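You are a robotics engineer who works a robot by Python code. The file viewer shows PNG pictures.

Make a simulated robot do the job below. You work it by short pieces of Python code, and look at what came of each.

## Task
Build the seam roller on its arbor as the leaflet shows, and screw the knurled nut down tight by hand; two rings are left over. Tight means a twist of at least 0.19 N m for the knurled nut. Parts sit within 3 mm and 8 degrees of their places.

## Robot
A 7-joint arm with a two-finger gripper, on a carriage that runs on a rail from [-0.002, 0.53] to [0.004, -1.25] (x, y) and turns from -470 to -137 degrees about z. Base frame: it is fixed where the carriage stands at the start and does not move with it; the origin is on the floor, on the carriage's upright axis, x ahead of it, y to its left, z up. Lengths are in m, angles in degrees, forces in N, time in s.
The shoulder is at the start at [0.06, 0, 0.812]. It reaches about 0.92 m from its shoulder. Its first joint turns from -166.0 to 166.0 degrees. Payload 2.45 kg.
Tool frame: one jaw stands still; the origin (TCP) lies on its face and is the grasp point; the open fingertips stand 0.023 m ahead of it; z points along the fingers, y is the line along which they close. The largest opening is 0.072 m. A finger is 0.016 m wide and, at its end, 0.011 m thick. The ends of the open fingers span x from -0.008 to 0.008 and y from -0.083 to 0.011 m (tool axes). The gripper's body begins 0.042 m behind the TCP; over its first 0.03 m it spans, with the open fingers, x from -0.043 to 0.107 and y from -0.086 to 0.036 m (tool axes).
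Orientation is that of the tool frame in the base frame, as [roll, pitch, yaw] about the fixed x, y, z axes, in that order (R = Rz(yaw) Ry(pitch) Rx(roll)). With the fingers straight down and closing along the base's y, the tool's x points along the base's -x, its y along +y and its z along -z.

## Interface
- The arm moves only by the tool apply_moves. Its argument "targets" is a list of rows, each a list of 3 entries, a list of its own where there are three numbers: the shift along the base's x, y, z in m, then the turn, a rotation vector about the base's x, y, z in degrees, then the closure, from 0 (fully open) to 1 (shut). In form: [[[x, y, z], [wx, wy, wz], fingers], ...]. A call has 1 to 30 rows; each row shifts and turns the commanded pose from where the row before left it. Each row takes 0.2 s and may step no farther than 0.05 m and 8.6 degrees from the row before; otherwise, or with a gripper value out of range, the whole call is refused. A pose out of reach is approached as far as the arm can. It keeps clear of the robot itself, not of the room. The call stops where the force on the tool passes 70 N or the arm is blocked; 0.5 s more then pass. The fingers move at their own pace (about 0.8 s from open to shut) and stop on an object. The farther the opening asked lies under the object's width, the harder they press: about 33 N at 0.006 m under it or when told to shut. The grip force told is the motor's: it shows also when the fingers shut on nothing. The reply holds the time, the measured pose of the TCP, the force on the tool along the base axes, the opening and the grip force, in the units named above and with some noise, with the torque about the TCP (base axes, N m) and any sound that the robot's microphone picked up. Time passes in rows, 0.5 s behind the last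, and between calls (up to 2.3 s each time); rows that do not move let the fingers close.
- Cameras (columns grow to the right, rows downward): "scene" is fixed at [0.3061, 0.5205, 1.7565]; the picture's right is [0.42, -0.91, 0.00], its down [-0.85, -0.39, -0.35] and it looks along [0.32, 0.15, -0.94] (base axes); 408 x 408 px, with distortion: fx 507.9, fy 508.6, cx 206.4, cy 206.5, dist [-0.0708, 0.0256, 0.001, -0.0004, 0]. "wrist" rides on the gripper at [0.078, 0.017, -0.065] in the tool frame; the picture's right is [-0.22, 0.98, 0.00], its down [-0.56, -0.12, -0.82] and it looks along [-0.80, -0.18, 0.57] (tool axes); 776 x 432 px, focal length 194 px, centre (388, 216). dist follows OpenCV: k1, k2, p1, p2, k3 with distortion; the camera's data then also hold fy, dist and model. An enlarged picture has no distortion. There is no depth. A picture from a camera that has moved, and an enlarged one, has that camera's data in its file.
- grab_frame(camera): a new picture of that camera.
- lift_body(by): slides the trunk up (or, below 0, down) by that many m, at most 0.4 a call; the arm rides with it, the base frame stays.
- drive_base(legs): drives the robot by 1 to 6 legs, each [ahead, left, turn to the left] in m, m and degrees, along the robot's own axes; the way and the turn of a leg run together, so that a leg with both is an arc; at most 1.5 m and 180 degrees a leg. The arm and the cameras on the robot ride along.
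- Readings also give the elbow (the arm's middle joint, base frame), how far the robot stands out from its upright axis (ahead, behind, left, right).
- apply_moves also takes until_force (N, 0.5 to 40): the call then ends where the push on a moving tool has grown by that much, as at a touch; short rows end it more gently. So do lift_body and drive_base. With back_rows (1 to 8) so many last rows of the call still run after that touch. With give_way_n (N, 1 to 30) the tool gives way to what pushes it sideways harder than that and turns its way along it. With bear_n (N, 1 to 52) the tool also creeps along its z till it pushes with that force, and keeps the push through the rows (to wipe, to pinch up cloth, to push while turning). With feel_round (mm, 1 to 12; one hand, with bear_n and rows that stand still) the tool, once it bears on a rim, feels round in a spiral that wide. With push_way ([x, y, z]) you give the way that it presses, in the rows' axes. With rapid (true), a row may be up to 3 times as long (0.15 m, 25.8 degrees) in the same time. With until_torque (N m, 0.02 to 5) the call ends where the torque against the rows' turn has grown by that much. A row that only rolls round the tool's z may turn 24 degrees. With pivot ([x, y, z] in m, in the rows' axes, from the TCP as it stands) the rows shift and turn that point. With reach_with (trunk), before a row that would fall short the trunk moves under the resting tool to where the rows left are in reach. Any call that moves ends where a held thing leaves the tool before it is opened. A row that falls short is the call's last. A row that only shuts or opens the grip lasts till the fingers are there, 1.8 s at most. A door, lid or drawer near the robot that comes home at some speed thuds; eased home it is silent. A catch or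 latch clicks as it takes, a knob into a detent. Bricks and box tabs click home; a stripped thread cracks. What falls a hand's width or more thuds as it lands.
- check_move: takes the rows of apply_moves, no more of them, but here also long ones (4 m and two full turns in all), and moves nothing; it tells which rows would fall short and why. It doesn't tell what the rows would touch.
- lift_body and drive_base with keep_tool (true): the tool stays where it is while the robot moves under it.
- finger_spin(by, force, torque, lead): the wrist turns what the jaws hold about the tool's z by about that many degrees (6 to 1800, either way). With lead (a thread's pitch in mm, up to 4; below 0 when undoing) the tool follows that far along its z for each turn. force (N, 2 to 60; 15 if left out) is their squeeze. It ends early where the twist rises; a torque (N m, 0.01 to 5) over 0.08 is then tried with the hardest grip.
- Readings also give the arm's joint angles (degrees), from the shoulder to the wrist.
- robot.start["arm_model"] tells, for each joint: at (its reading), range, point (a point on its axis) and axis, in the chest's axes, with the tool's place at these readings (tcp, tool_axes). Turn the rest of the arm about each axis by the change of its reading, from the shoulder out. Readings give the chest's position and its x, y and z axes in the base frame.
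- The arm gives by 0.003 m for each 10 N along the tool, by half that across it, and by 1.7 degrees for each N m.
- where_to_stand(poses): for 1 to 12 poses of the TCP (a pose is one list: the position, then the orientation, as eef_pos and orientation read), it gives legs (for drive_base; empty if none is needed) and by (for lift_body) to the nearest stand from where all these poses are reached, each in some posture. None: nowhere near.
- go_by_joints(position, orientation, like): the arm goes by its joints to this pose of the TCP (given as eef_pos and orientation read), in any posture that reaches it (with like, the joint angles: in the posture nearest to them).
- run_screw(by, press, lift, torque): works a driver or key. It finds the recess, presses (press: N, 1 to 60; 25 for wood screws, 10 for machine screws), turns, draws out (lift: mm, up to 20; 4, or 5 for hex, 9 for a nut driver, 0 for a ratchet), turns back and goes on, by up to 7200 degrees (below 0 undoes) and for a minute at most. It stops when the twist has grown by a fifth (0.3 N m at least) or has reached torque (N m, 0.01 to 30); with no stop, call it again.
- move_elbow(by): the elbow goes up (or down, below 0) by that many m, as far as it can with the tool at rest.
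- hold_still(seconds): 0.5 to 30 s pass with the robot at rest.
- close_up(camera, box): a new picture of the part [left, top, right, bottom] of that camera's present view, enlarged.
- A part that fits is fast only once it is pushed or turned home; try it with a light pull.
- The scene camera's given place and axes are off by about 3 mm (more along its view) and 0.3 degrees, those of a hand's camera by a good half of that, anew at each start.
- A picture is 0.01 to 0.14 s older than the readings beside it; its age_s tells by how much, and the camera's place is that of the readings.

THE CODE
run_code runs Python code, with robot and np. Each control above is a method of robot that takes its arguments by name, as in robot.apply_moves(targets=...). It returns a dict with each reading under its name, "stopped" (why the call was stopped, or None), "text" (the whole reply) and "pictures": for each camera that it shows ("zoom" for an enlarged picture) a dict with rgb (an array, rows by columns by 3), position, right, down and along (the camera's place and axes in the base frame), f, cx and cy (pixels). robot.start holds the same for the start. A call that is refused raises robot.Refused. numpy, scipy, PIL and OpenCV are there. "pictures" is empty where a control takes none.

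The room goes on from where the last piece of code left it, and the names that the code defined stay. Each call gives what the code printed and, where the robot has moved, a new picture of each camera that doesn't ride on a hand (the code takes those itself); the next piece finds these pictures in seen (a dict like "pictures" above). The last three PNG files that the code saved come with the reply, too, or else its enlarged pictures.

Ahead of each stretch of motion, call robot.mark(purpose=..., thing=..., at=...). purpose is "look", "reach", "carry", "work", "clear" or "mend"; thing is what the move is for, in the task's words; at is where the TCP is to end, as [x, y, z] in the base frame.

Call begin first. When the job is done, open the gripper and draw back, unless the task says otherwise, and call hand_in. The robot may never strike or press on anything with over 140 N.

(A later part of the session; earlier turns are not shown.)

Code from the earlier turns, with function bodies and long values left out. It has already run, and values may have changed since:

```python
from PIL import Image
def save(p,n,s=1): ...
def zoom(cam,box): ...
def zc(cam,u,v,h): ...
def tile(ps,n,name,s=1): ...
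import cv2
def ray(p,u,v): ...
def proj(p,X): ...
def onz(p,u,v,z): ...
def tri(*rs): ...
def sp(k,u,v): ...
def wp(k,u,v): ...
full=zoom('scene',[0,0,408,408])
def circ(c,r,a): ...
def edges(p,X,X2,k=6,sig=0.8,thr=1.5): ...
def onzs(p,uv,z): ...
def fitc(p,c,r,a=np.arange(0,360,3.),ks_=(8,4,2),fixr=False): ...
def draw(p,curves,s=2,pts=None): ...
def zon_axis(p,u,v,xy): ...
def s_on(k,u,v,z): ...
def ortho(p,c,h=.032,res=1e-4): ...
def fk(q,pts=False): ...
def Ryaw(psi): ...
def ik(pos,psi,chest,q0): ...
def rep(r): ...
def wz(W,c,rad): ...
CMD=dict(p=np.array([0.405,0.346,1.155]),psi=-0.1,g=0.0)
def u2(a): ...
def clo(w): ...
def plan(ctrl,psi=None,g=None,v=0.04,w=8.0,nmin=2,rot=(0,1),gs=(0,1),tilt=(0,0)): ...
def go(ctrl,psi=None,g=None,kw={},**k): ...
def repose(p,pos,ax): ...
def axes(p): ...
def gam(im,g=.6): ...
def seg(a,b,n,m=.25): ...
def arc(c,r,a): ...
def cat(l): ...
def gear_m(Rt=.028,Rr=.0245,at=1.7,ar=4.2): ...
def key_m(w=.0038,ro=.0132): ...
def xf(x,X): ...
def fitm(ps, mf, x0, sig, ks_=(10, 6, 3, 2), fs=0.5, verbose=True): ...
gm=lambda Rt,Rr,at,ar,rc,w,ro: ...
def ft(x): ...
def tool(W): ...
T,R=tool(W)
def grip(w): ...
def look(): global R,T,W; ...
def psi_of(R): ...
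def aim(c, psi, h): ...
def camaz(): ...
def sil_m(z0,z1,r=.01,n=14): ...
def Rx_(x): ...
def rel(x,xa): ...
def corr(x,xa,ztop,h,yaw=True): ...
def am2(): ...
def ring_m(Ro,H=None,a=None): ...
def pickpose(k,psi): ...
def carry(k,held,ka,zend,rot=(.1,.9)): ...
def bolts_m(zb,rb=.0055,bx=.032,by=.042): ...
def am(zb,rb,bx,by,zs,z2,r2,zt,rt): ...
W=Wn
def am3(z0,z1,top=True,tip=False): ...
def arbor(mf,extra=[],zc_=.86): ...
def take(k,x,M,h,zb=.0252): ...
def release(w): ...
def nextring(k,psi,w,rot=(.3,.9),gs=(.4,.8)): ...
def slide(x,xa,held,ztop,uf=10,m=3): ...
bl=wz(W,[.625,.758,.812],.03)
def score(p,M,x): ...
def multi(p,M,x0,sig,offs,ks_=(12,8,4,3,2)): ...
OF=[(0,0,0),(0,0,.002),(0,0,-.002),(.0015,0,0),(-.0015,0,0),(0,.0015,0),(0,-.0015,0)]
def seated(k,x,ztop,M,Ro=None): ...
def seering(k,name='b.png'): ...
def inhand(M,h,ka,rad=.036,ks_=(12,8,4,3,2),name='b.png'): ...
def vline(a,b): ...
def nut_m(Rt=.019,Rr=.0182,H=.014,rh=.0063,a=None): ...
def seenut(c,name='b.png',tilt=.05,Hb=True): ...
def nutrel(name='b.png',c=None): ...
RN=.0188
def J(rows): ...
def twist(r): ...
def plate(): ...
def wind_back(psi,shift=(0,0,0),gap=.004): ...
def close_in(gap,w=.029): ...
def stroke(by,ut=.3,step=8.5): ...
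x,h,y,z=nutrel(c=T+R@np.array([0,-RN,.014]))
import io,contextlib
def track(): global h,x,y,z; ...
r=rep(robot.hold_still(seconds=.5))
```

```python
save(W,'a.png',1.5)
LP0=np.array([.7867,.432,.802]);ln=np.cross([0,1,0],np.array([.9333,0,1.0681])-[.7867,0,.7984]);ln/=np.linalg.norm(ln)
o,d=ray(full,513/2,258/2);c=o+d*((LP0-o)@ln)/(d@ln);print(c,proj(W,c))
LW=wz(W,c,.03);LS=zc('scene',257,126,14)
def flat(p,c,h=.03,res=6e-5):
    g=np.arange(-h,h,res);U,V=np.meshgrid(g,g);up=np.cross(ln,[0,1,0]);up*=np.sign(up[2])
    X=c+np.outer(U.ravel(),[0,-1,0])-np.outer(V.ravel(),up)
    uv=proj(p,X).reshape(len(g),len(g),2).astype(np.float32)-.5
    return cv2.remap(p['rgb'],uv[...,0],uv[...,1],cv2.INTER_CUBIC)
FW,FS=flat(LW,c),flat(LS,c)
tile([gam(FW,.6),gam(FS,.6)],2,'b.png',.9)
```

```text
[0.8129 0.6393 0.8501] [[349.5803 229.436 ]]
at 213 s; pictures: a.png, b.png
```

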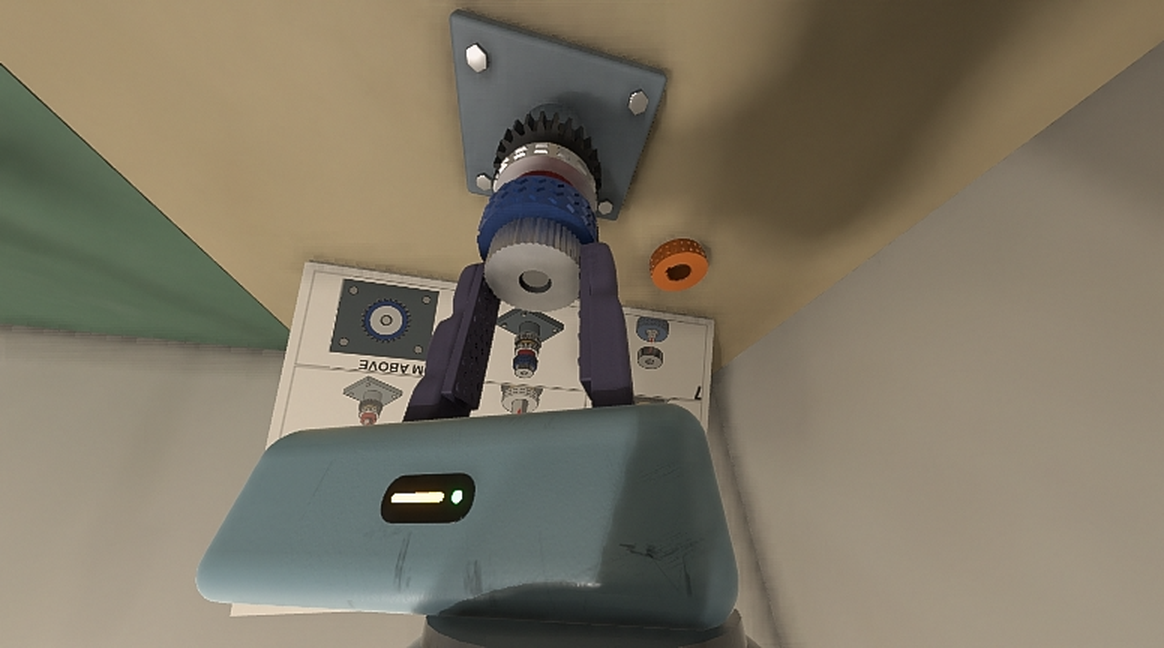

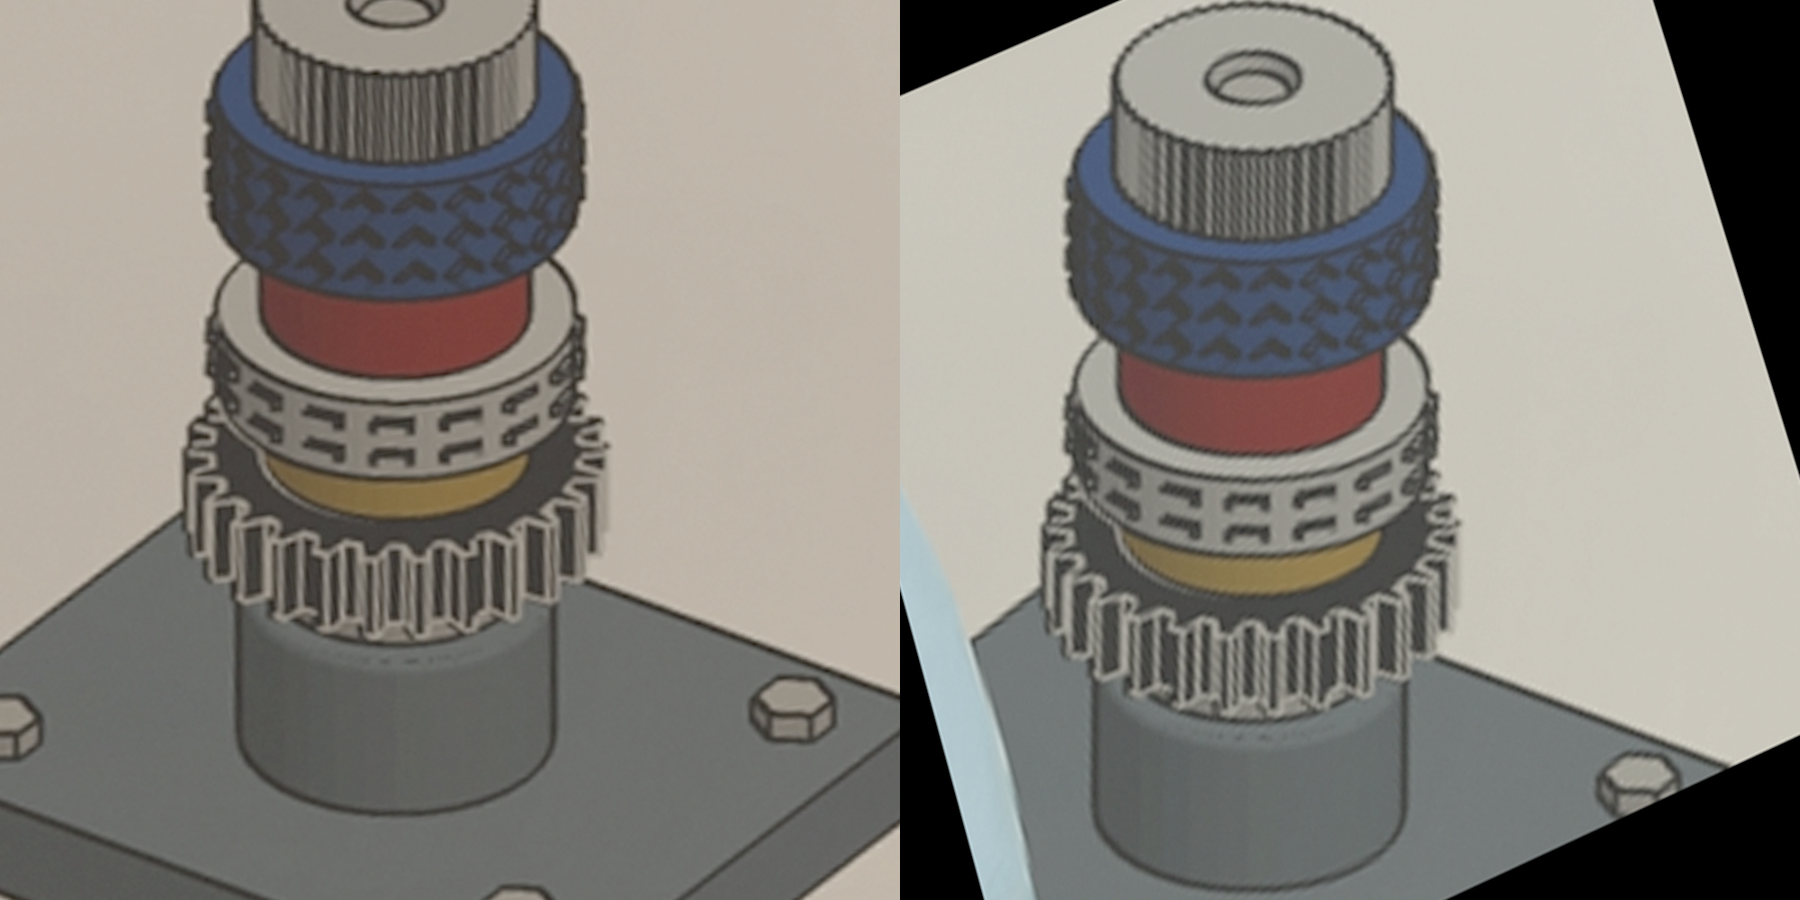

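```python
p=wz(W,x[:3]-[0,0,.004],.03);a,D=camaz()
ax=(y[:2]+z[:2])/2;c=zon_axis(p,*proj(p,x[:3])[0],ax)
def nm(Rt,Rr,H,rh,dt): return cat([nut_m(Rt,Rr,H,rh,a),arc([0,0,-dt],.00498,a+180+np.arange(-90,91,5))])
xx=fitm(p,nm,np.r_[c,x[3],0,0,.0191,.01836,.014,.00632,.0025],[1e-6,1e-6,.002,2,.02,.02,3e-4,3e-4,.001,2e-4,.001],ks_=(6,4,3,2))
print('nut top over gear top',(xx[2]-y[2])*1000,'over blue',(xx[2]-z[2])*1000)
def unwrap(p,c,a0,r=.0246):
    aa=np.radians(a0+np.arange(-40,40,.08));zz=np.arange(0,-.018,-.00005)
    AA,ZZ=np.meshgrid(aa,zz);X=np.c_[c[0]+r*np.cos(AA.ravel()),c[1]+r*np.sin(AA.ravel()),c[2]+ZZ.ravel()]
    uv=proj(p,X).reshape(*AA.shape,2).astype(np.float32)-.5;im=cv2.remap(p['rgb'],uv[...,0],uv[...,1],cv2.INTER_CUBIC).astype(float)
    im=np.clip((im-im.mean())*4+128,0,255).astype(np.uint8);im[:,500]=(255,0,0);return im
Mb=ring_m(.024);xb=multi(bl,Mb,[.6255,.757,.8208,-85.45,0,0],[.003,.003,.003,1,.05,.05],OF,ks_=(20,12,6,3,2))
pb=wz(W,z[:3]-[0,0,.008],.03)
tile([unwrap(bl,xb[:3],xb[3]),unwrap(pb,z[:3],y[3]-.3)],1,'a.png')
```

```text
fit [0.62715, 0.64274, 0.93171] [-4.58 -0.01 -0.01] [0.01906, 0.01832, 0.01405, 0.00631, 0.00209] rms 0.22 319 / 367
nut top over gear top 70.4969777171891 over blue 14.670951433736757
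best 174 / 199 [0.62579, 0.75718, 0.82174] [-85.43  -0.01  -0.01]
at 213 s; pictures: a.png
```

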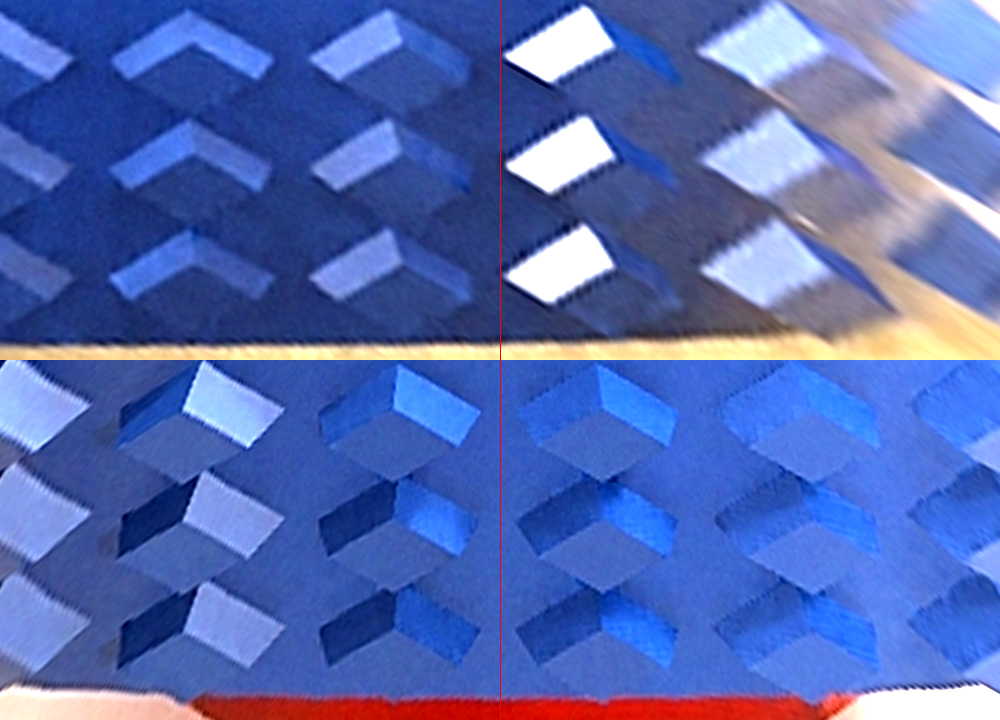

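```python
end=np.array([.55,.52,1.05])
robot.mark(purpose='clear',thing='knurled nut',at=end.tolist())
r=release(.05);track()
p=CMD['p'];r=go([p+[0,0,.04],p+[0,0,.09],end],g=0,gs=(.1,.7),v=.035)
look()
tile([zc('scene',217,203,30),zoom('scene',[70,110,330,370])],2,'a.png',2)
p=wz(W,[.628,.643,.88],.06)
if p: Image.fromarray(p['rgb'][::-1,::-1]).resize((1552,864)).save('b.png')
```

```text
None | t 213.8 pos [0.6199, 0.664, 0.9422] ori [-179.7, -0.2, -155.5] F [0.0, -0.3, 0.8] M [0.0, 0.01, -0.01] open 0.0501 0.1 q [-15.8, 33.6, -0.4, 64.1, -30.5, 99.1, -39.7]
   > joints allow a turn about the tool's z of: [290.0, -140.0]
   knurl phase 2.54 hand vs gear 24.54 nut-gear z 70.78 gap 0.94 in tool [ 0.0009 -0.0225  0.0141]
None | t 216.2 pos [0.5503, 0.5204, 1.056] ori [180.0, 0.1, -155.5] F [0.3, -0.2, 0.2] M [-0.02, -0.01, -0.01] open 0.0717 0.0 q [-3.5, 19.5, -3.3, 67.6, -36.2, 113.7, -61.6]
   > joints allow a turn about the tool's z of: [310.0, -120.0]
at 216 s; pictures: scene, c.png, a.png, b.png
```

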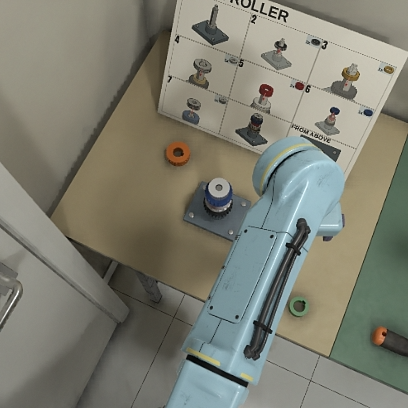

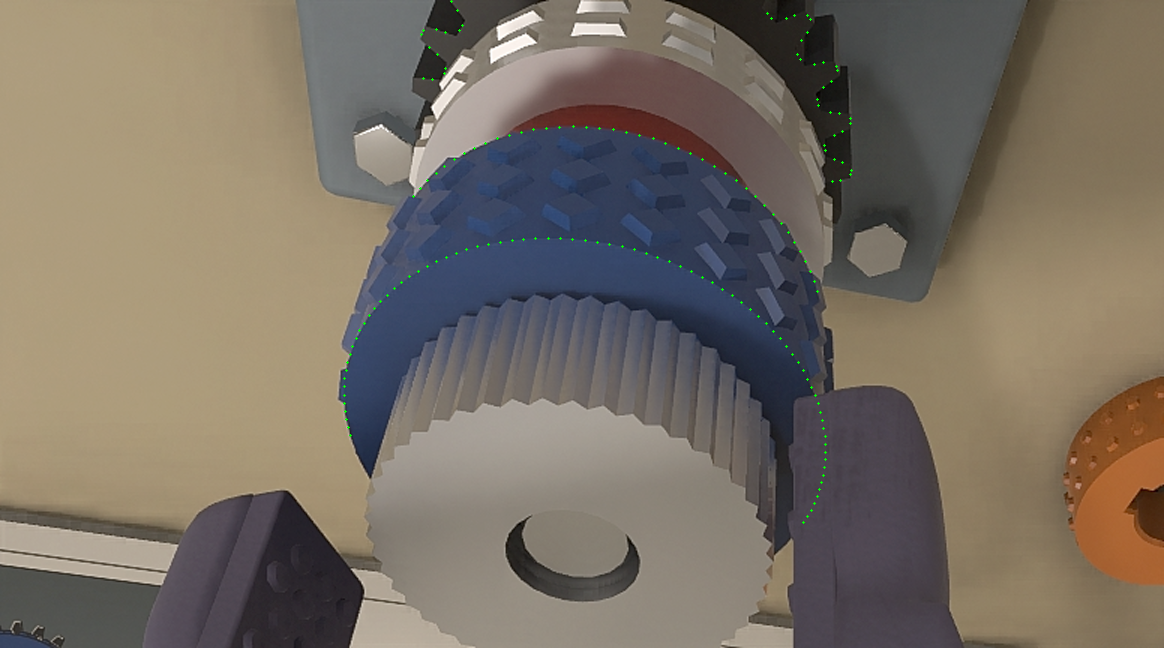

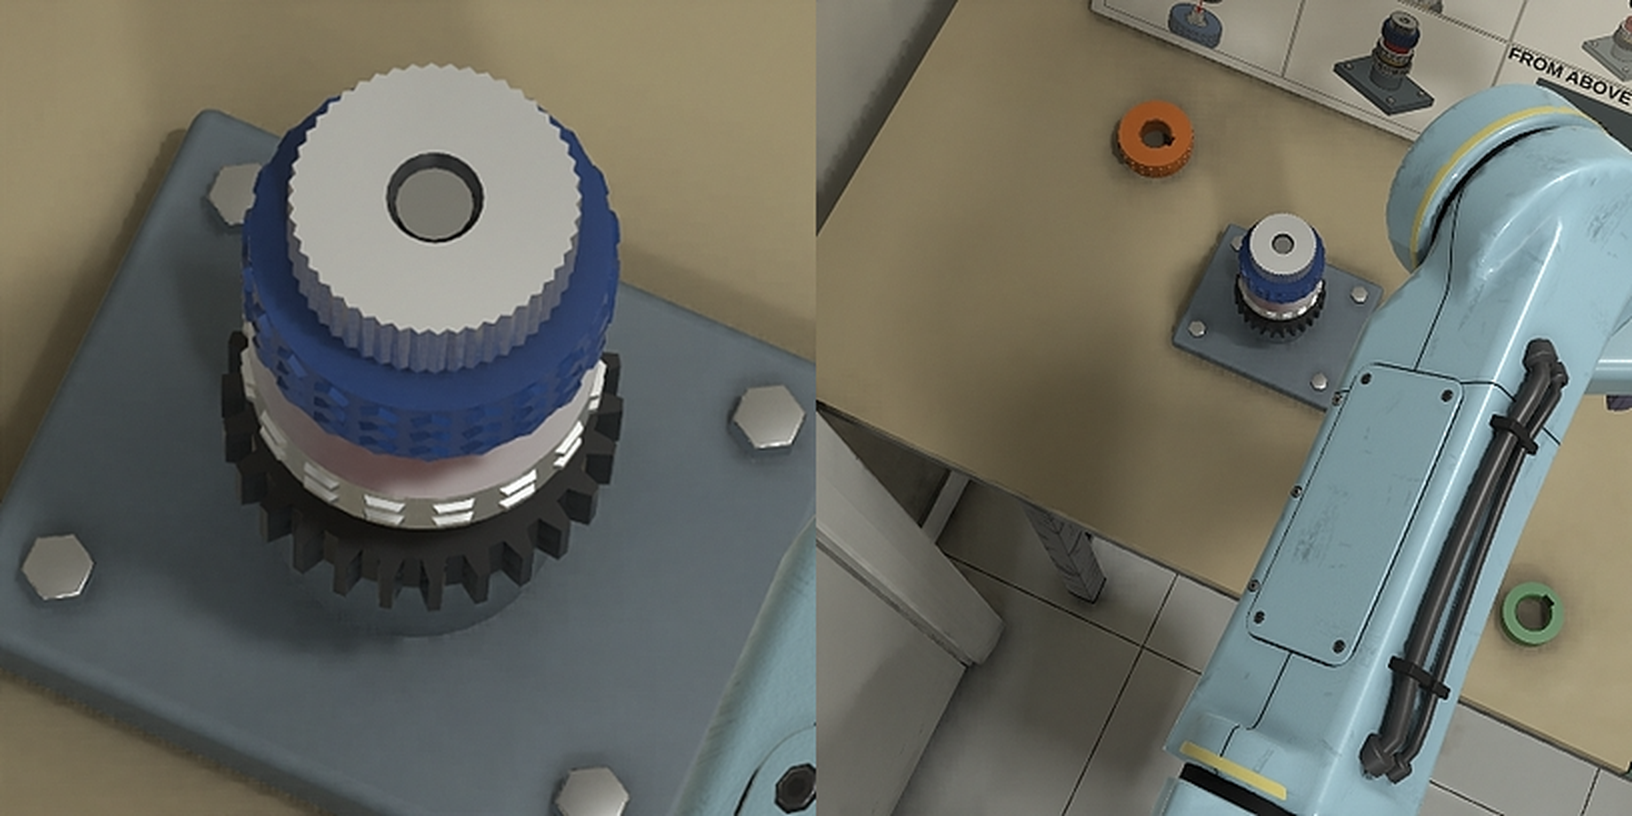

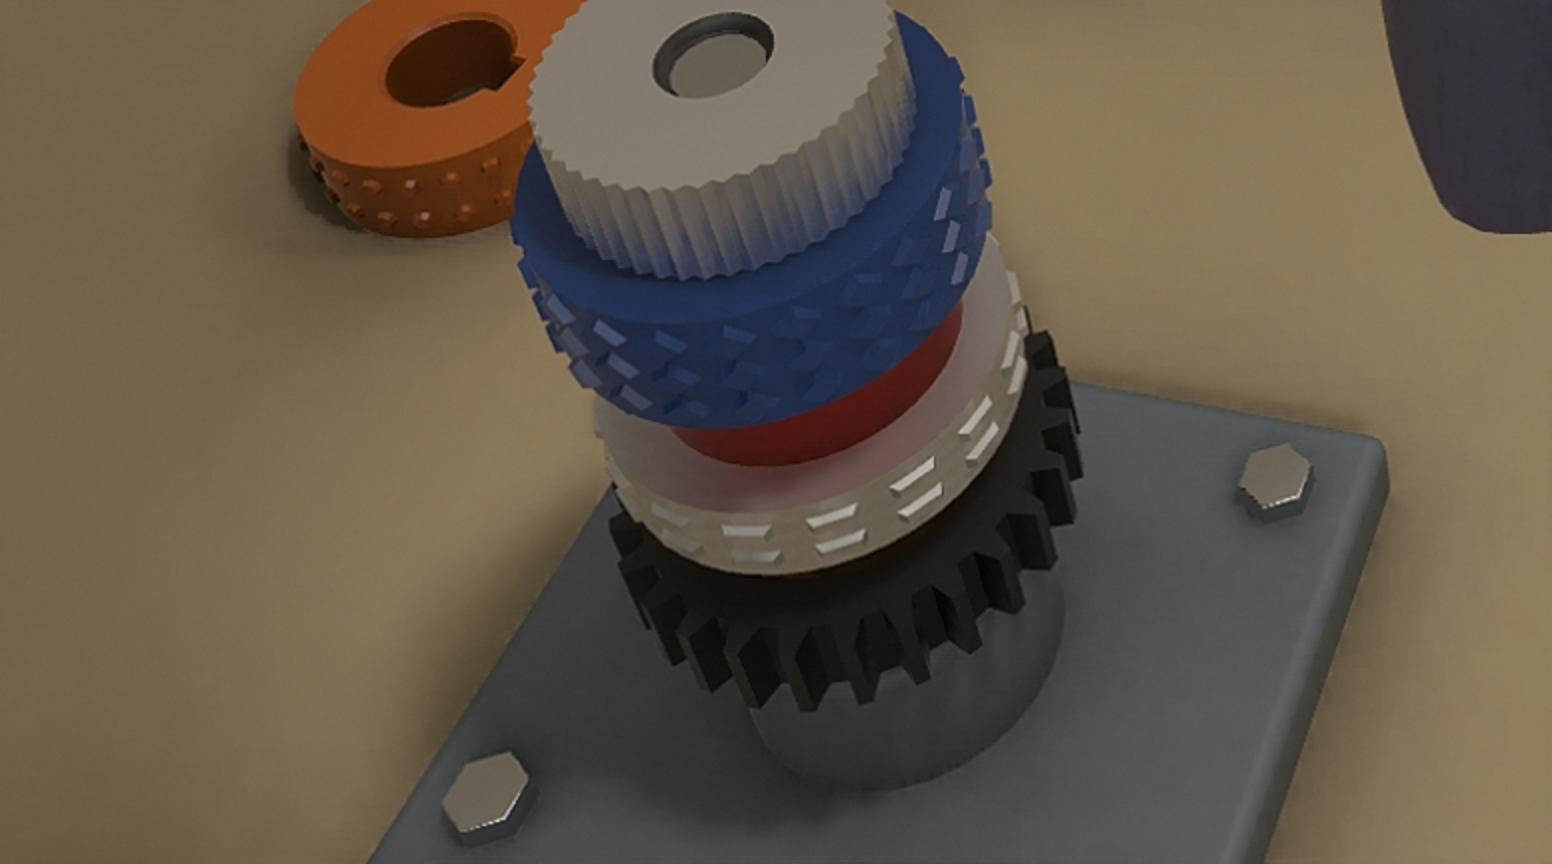

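Request:
hand_in()

```text
Handed in.
```

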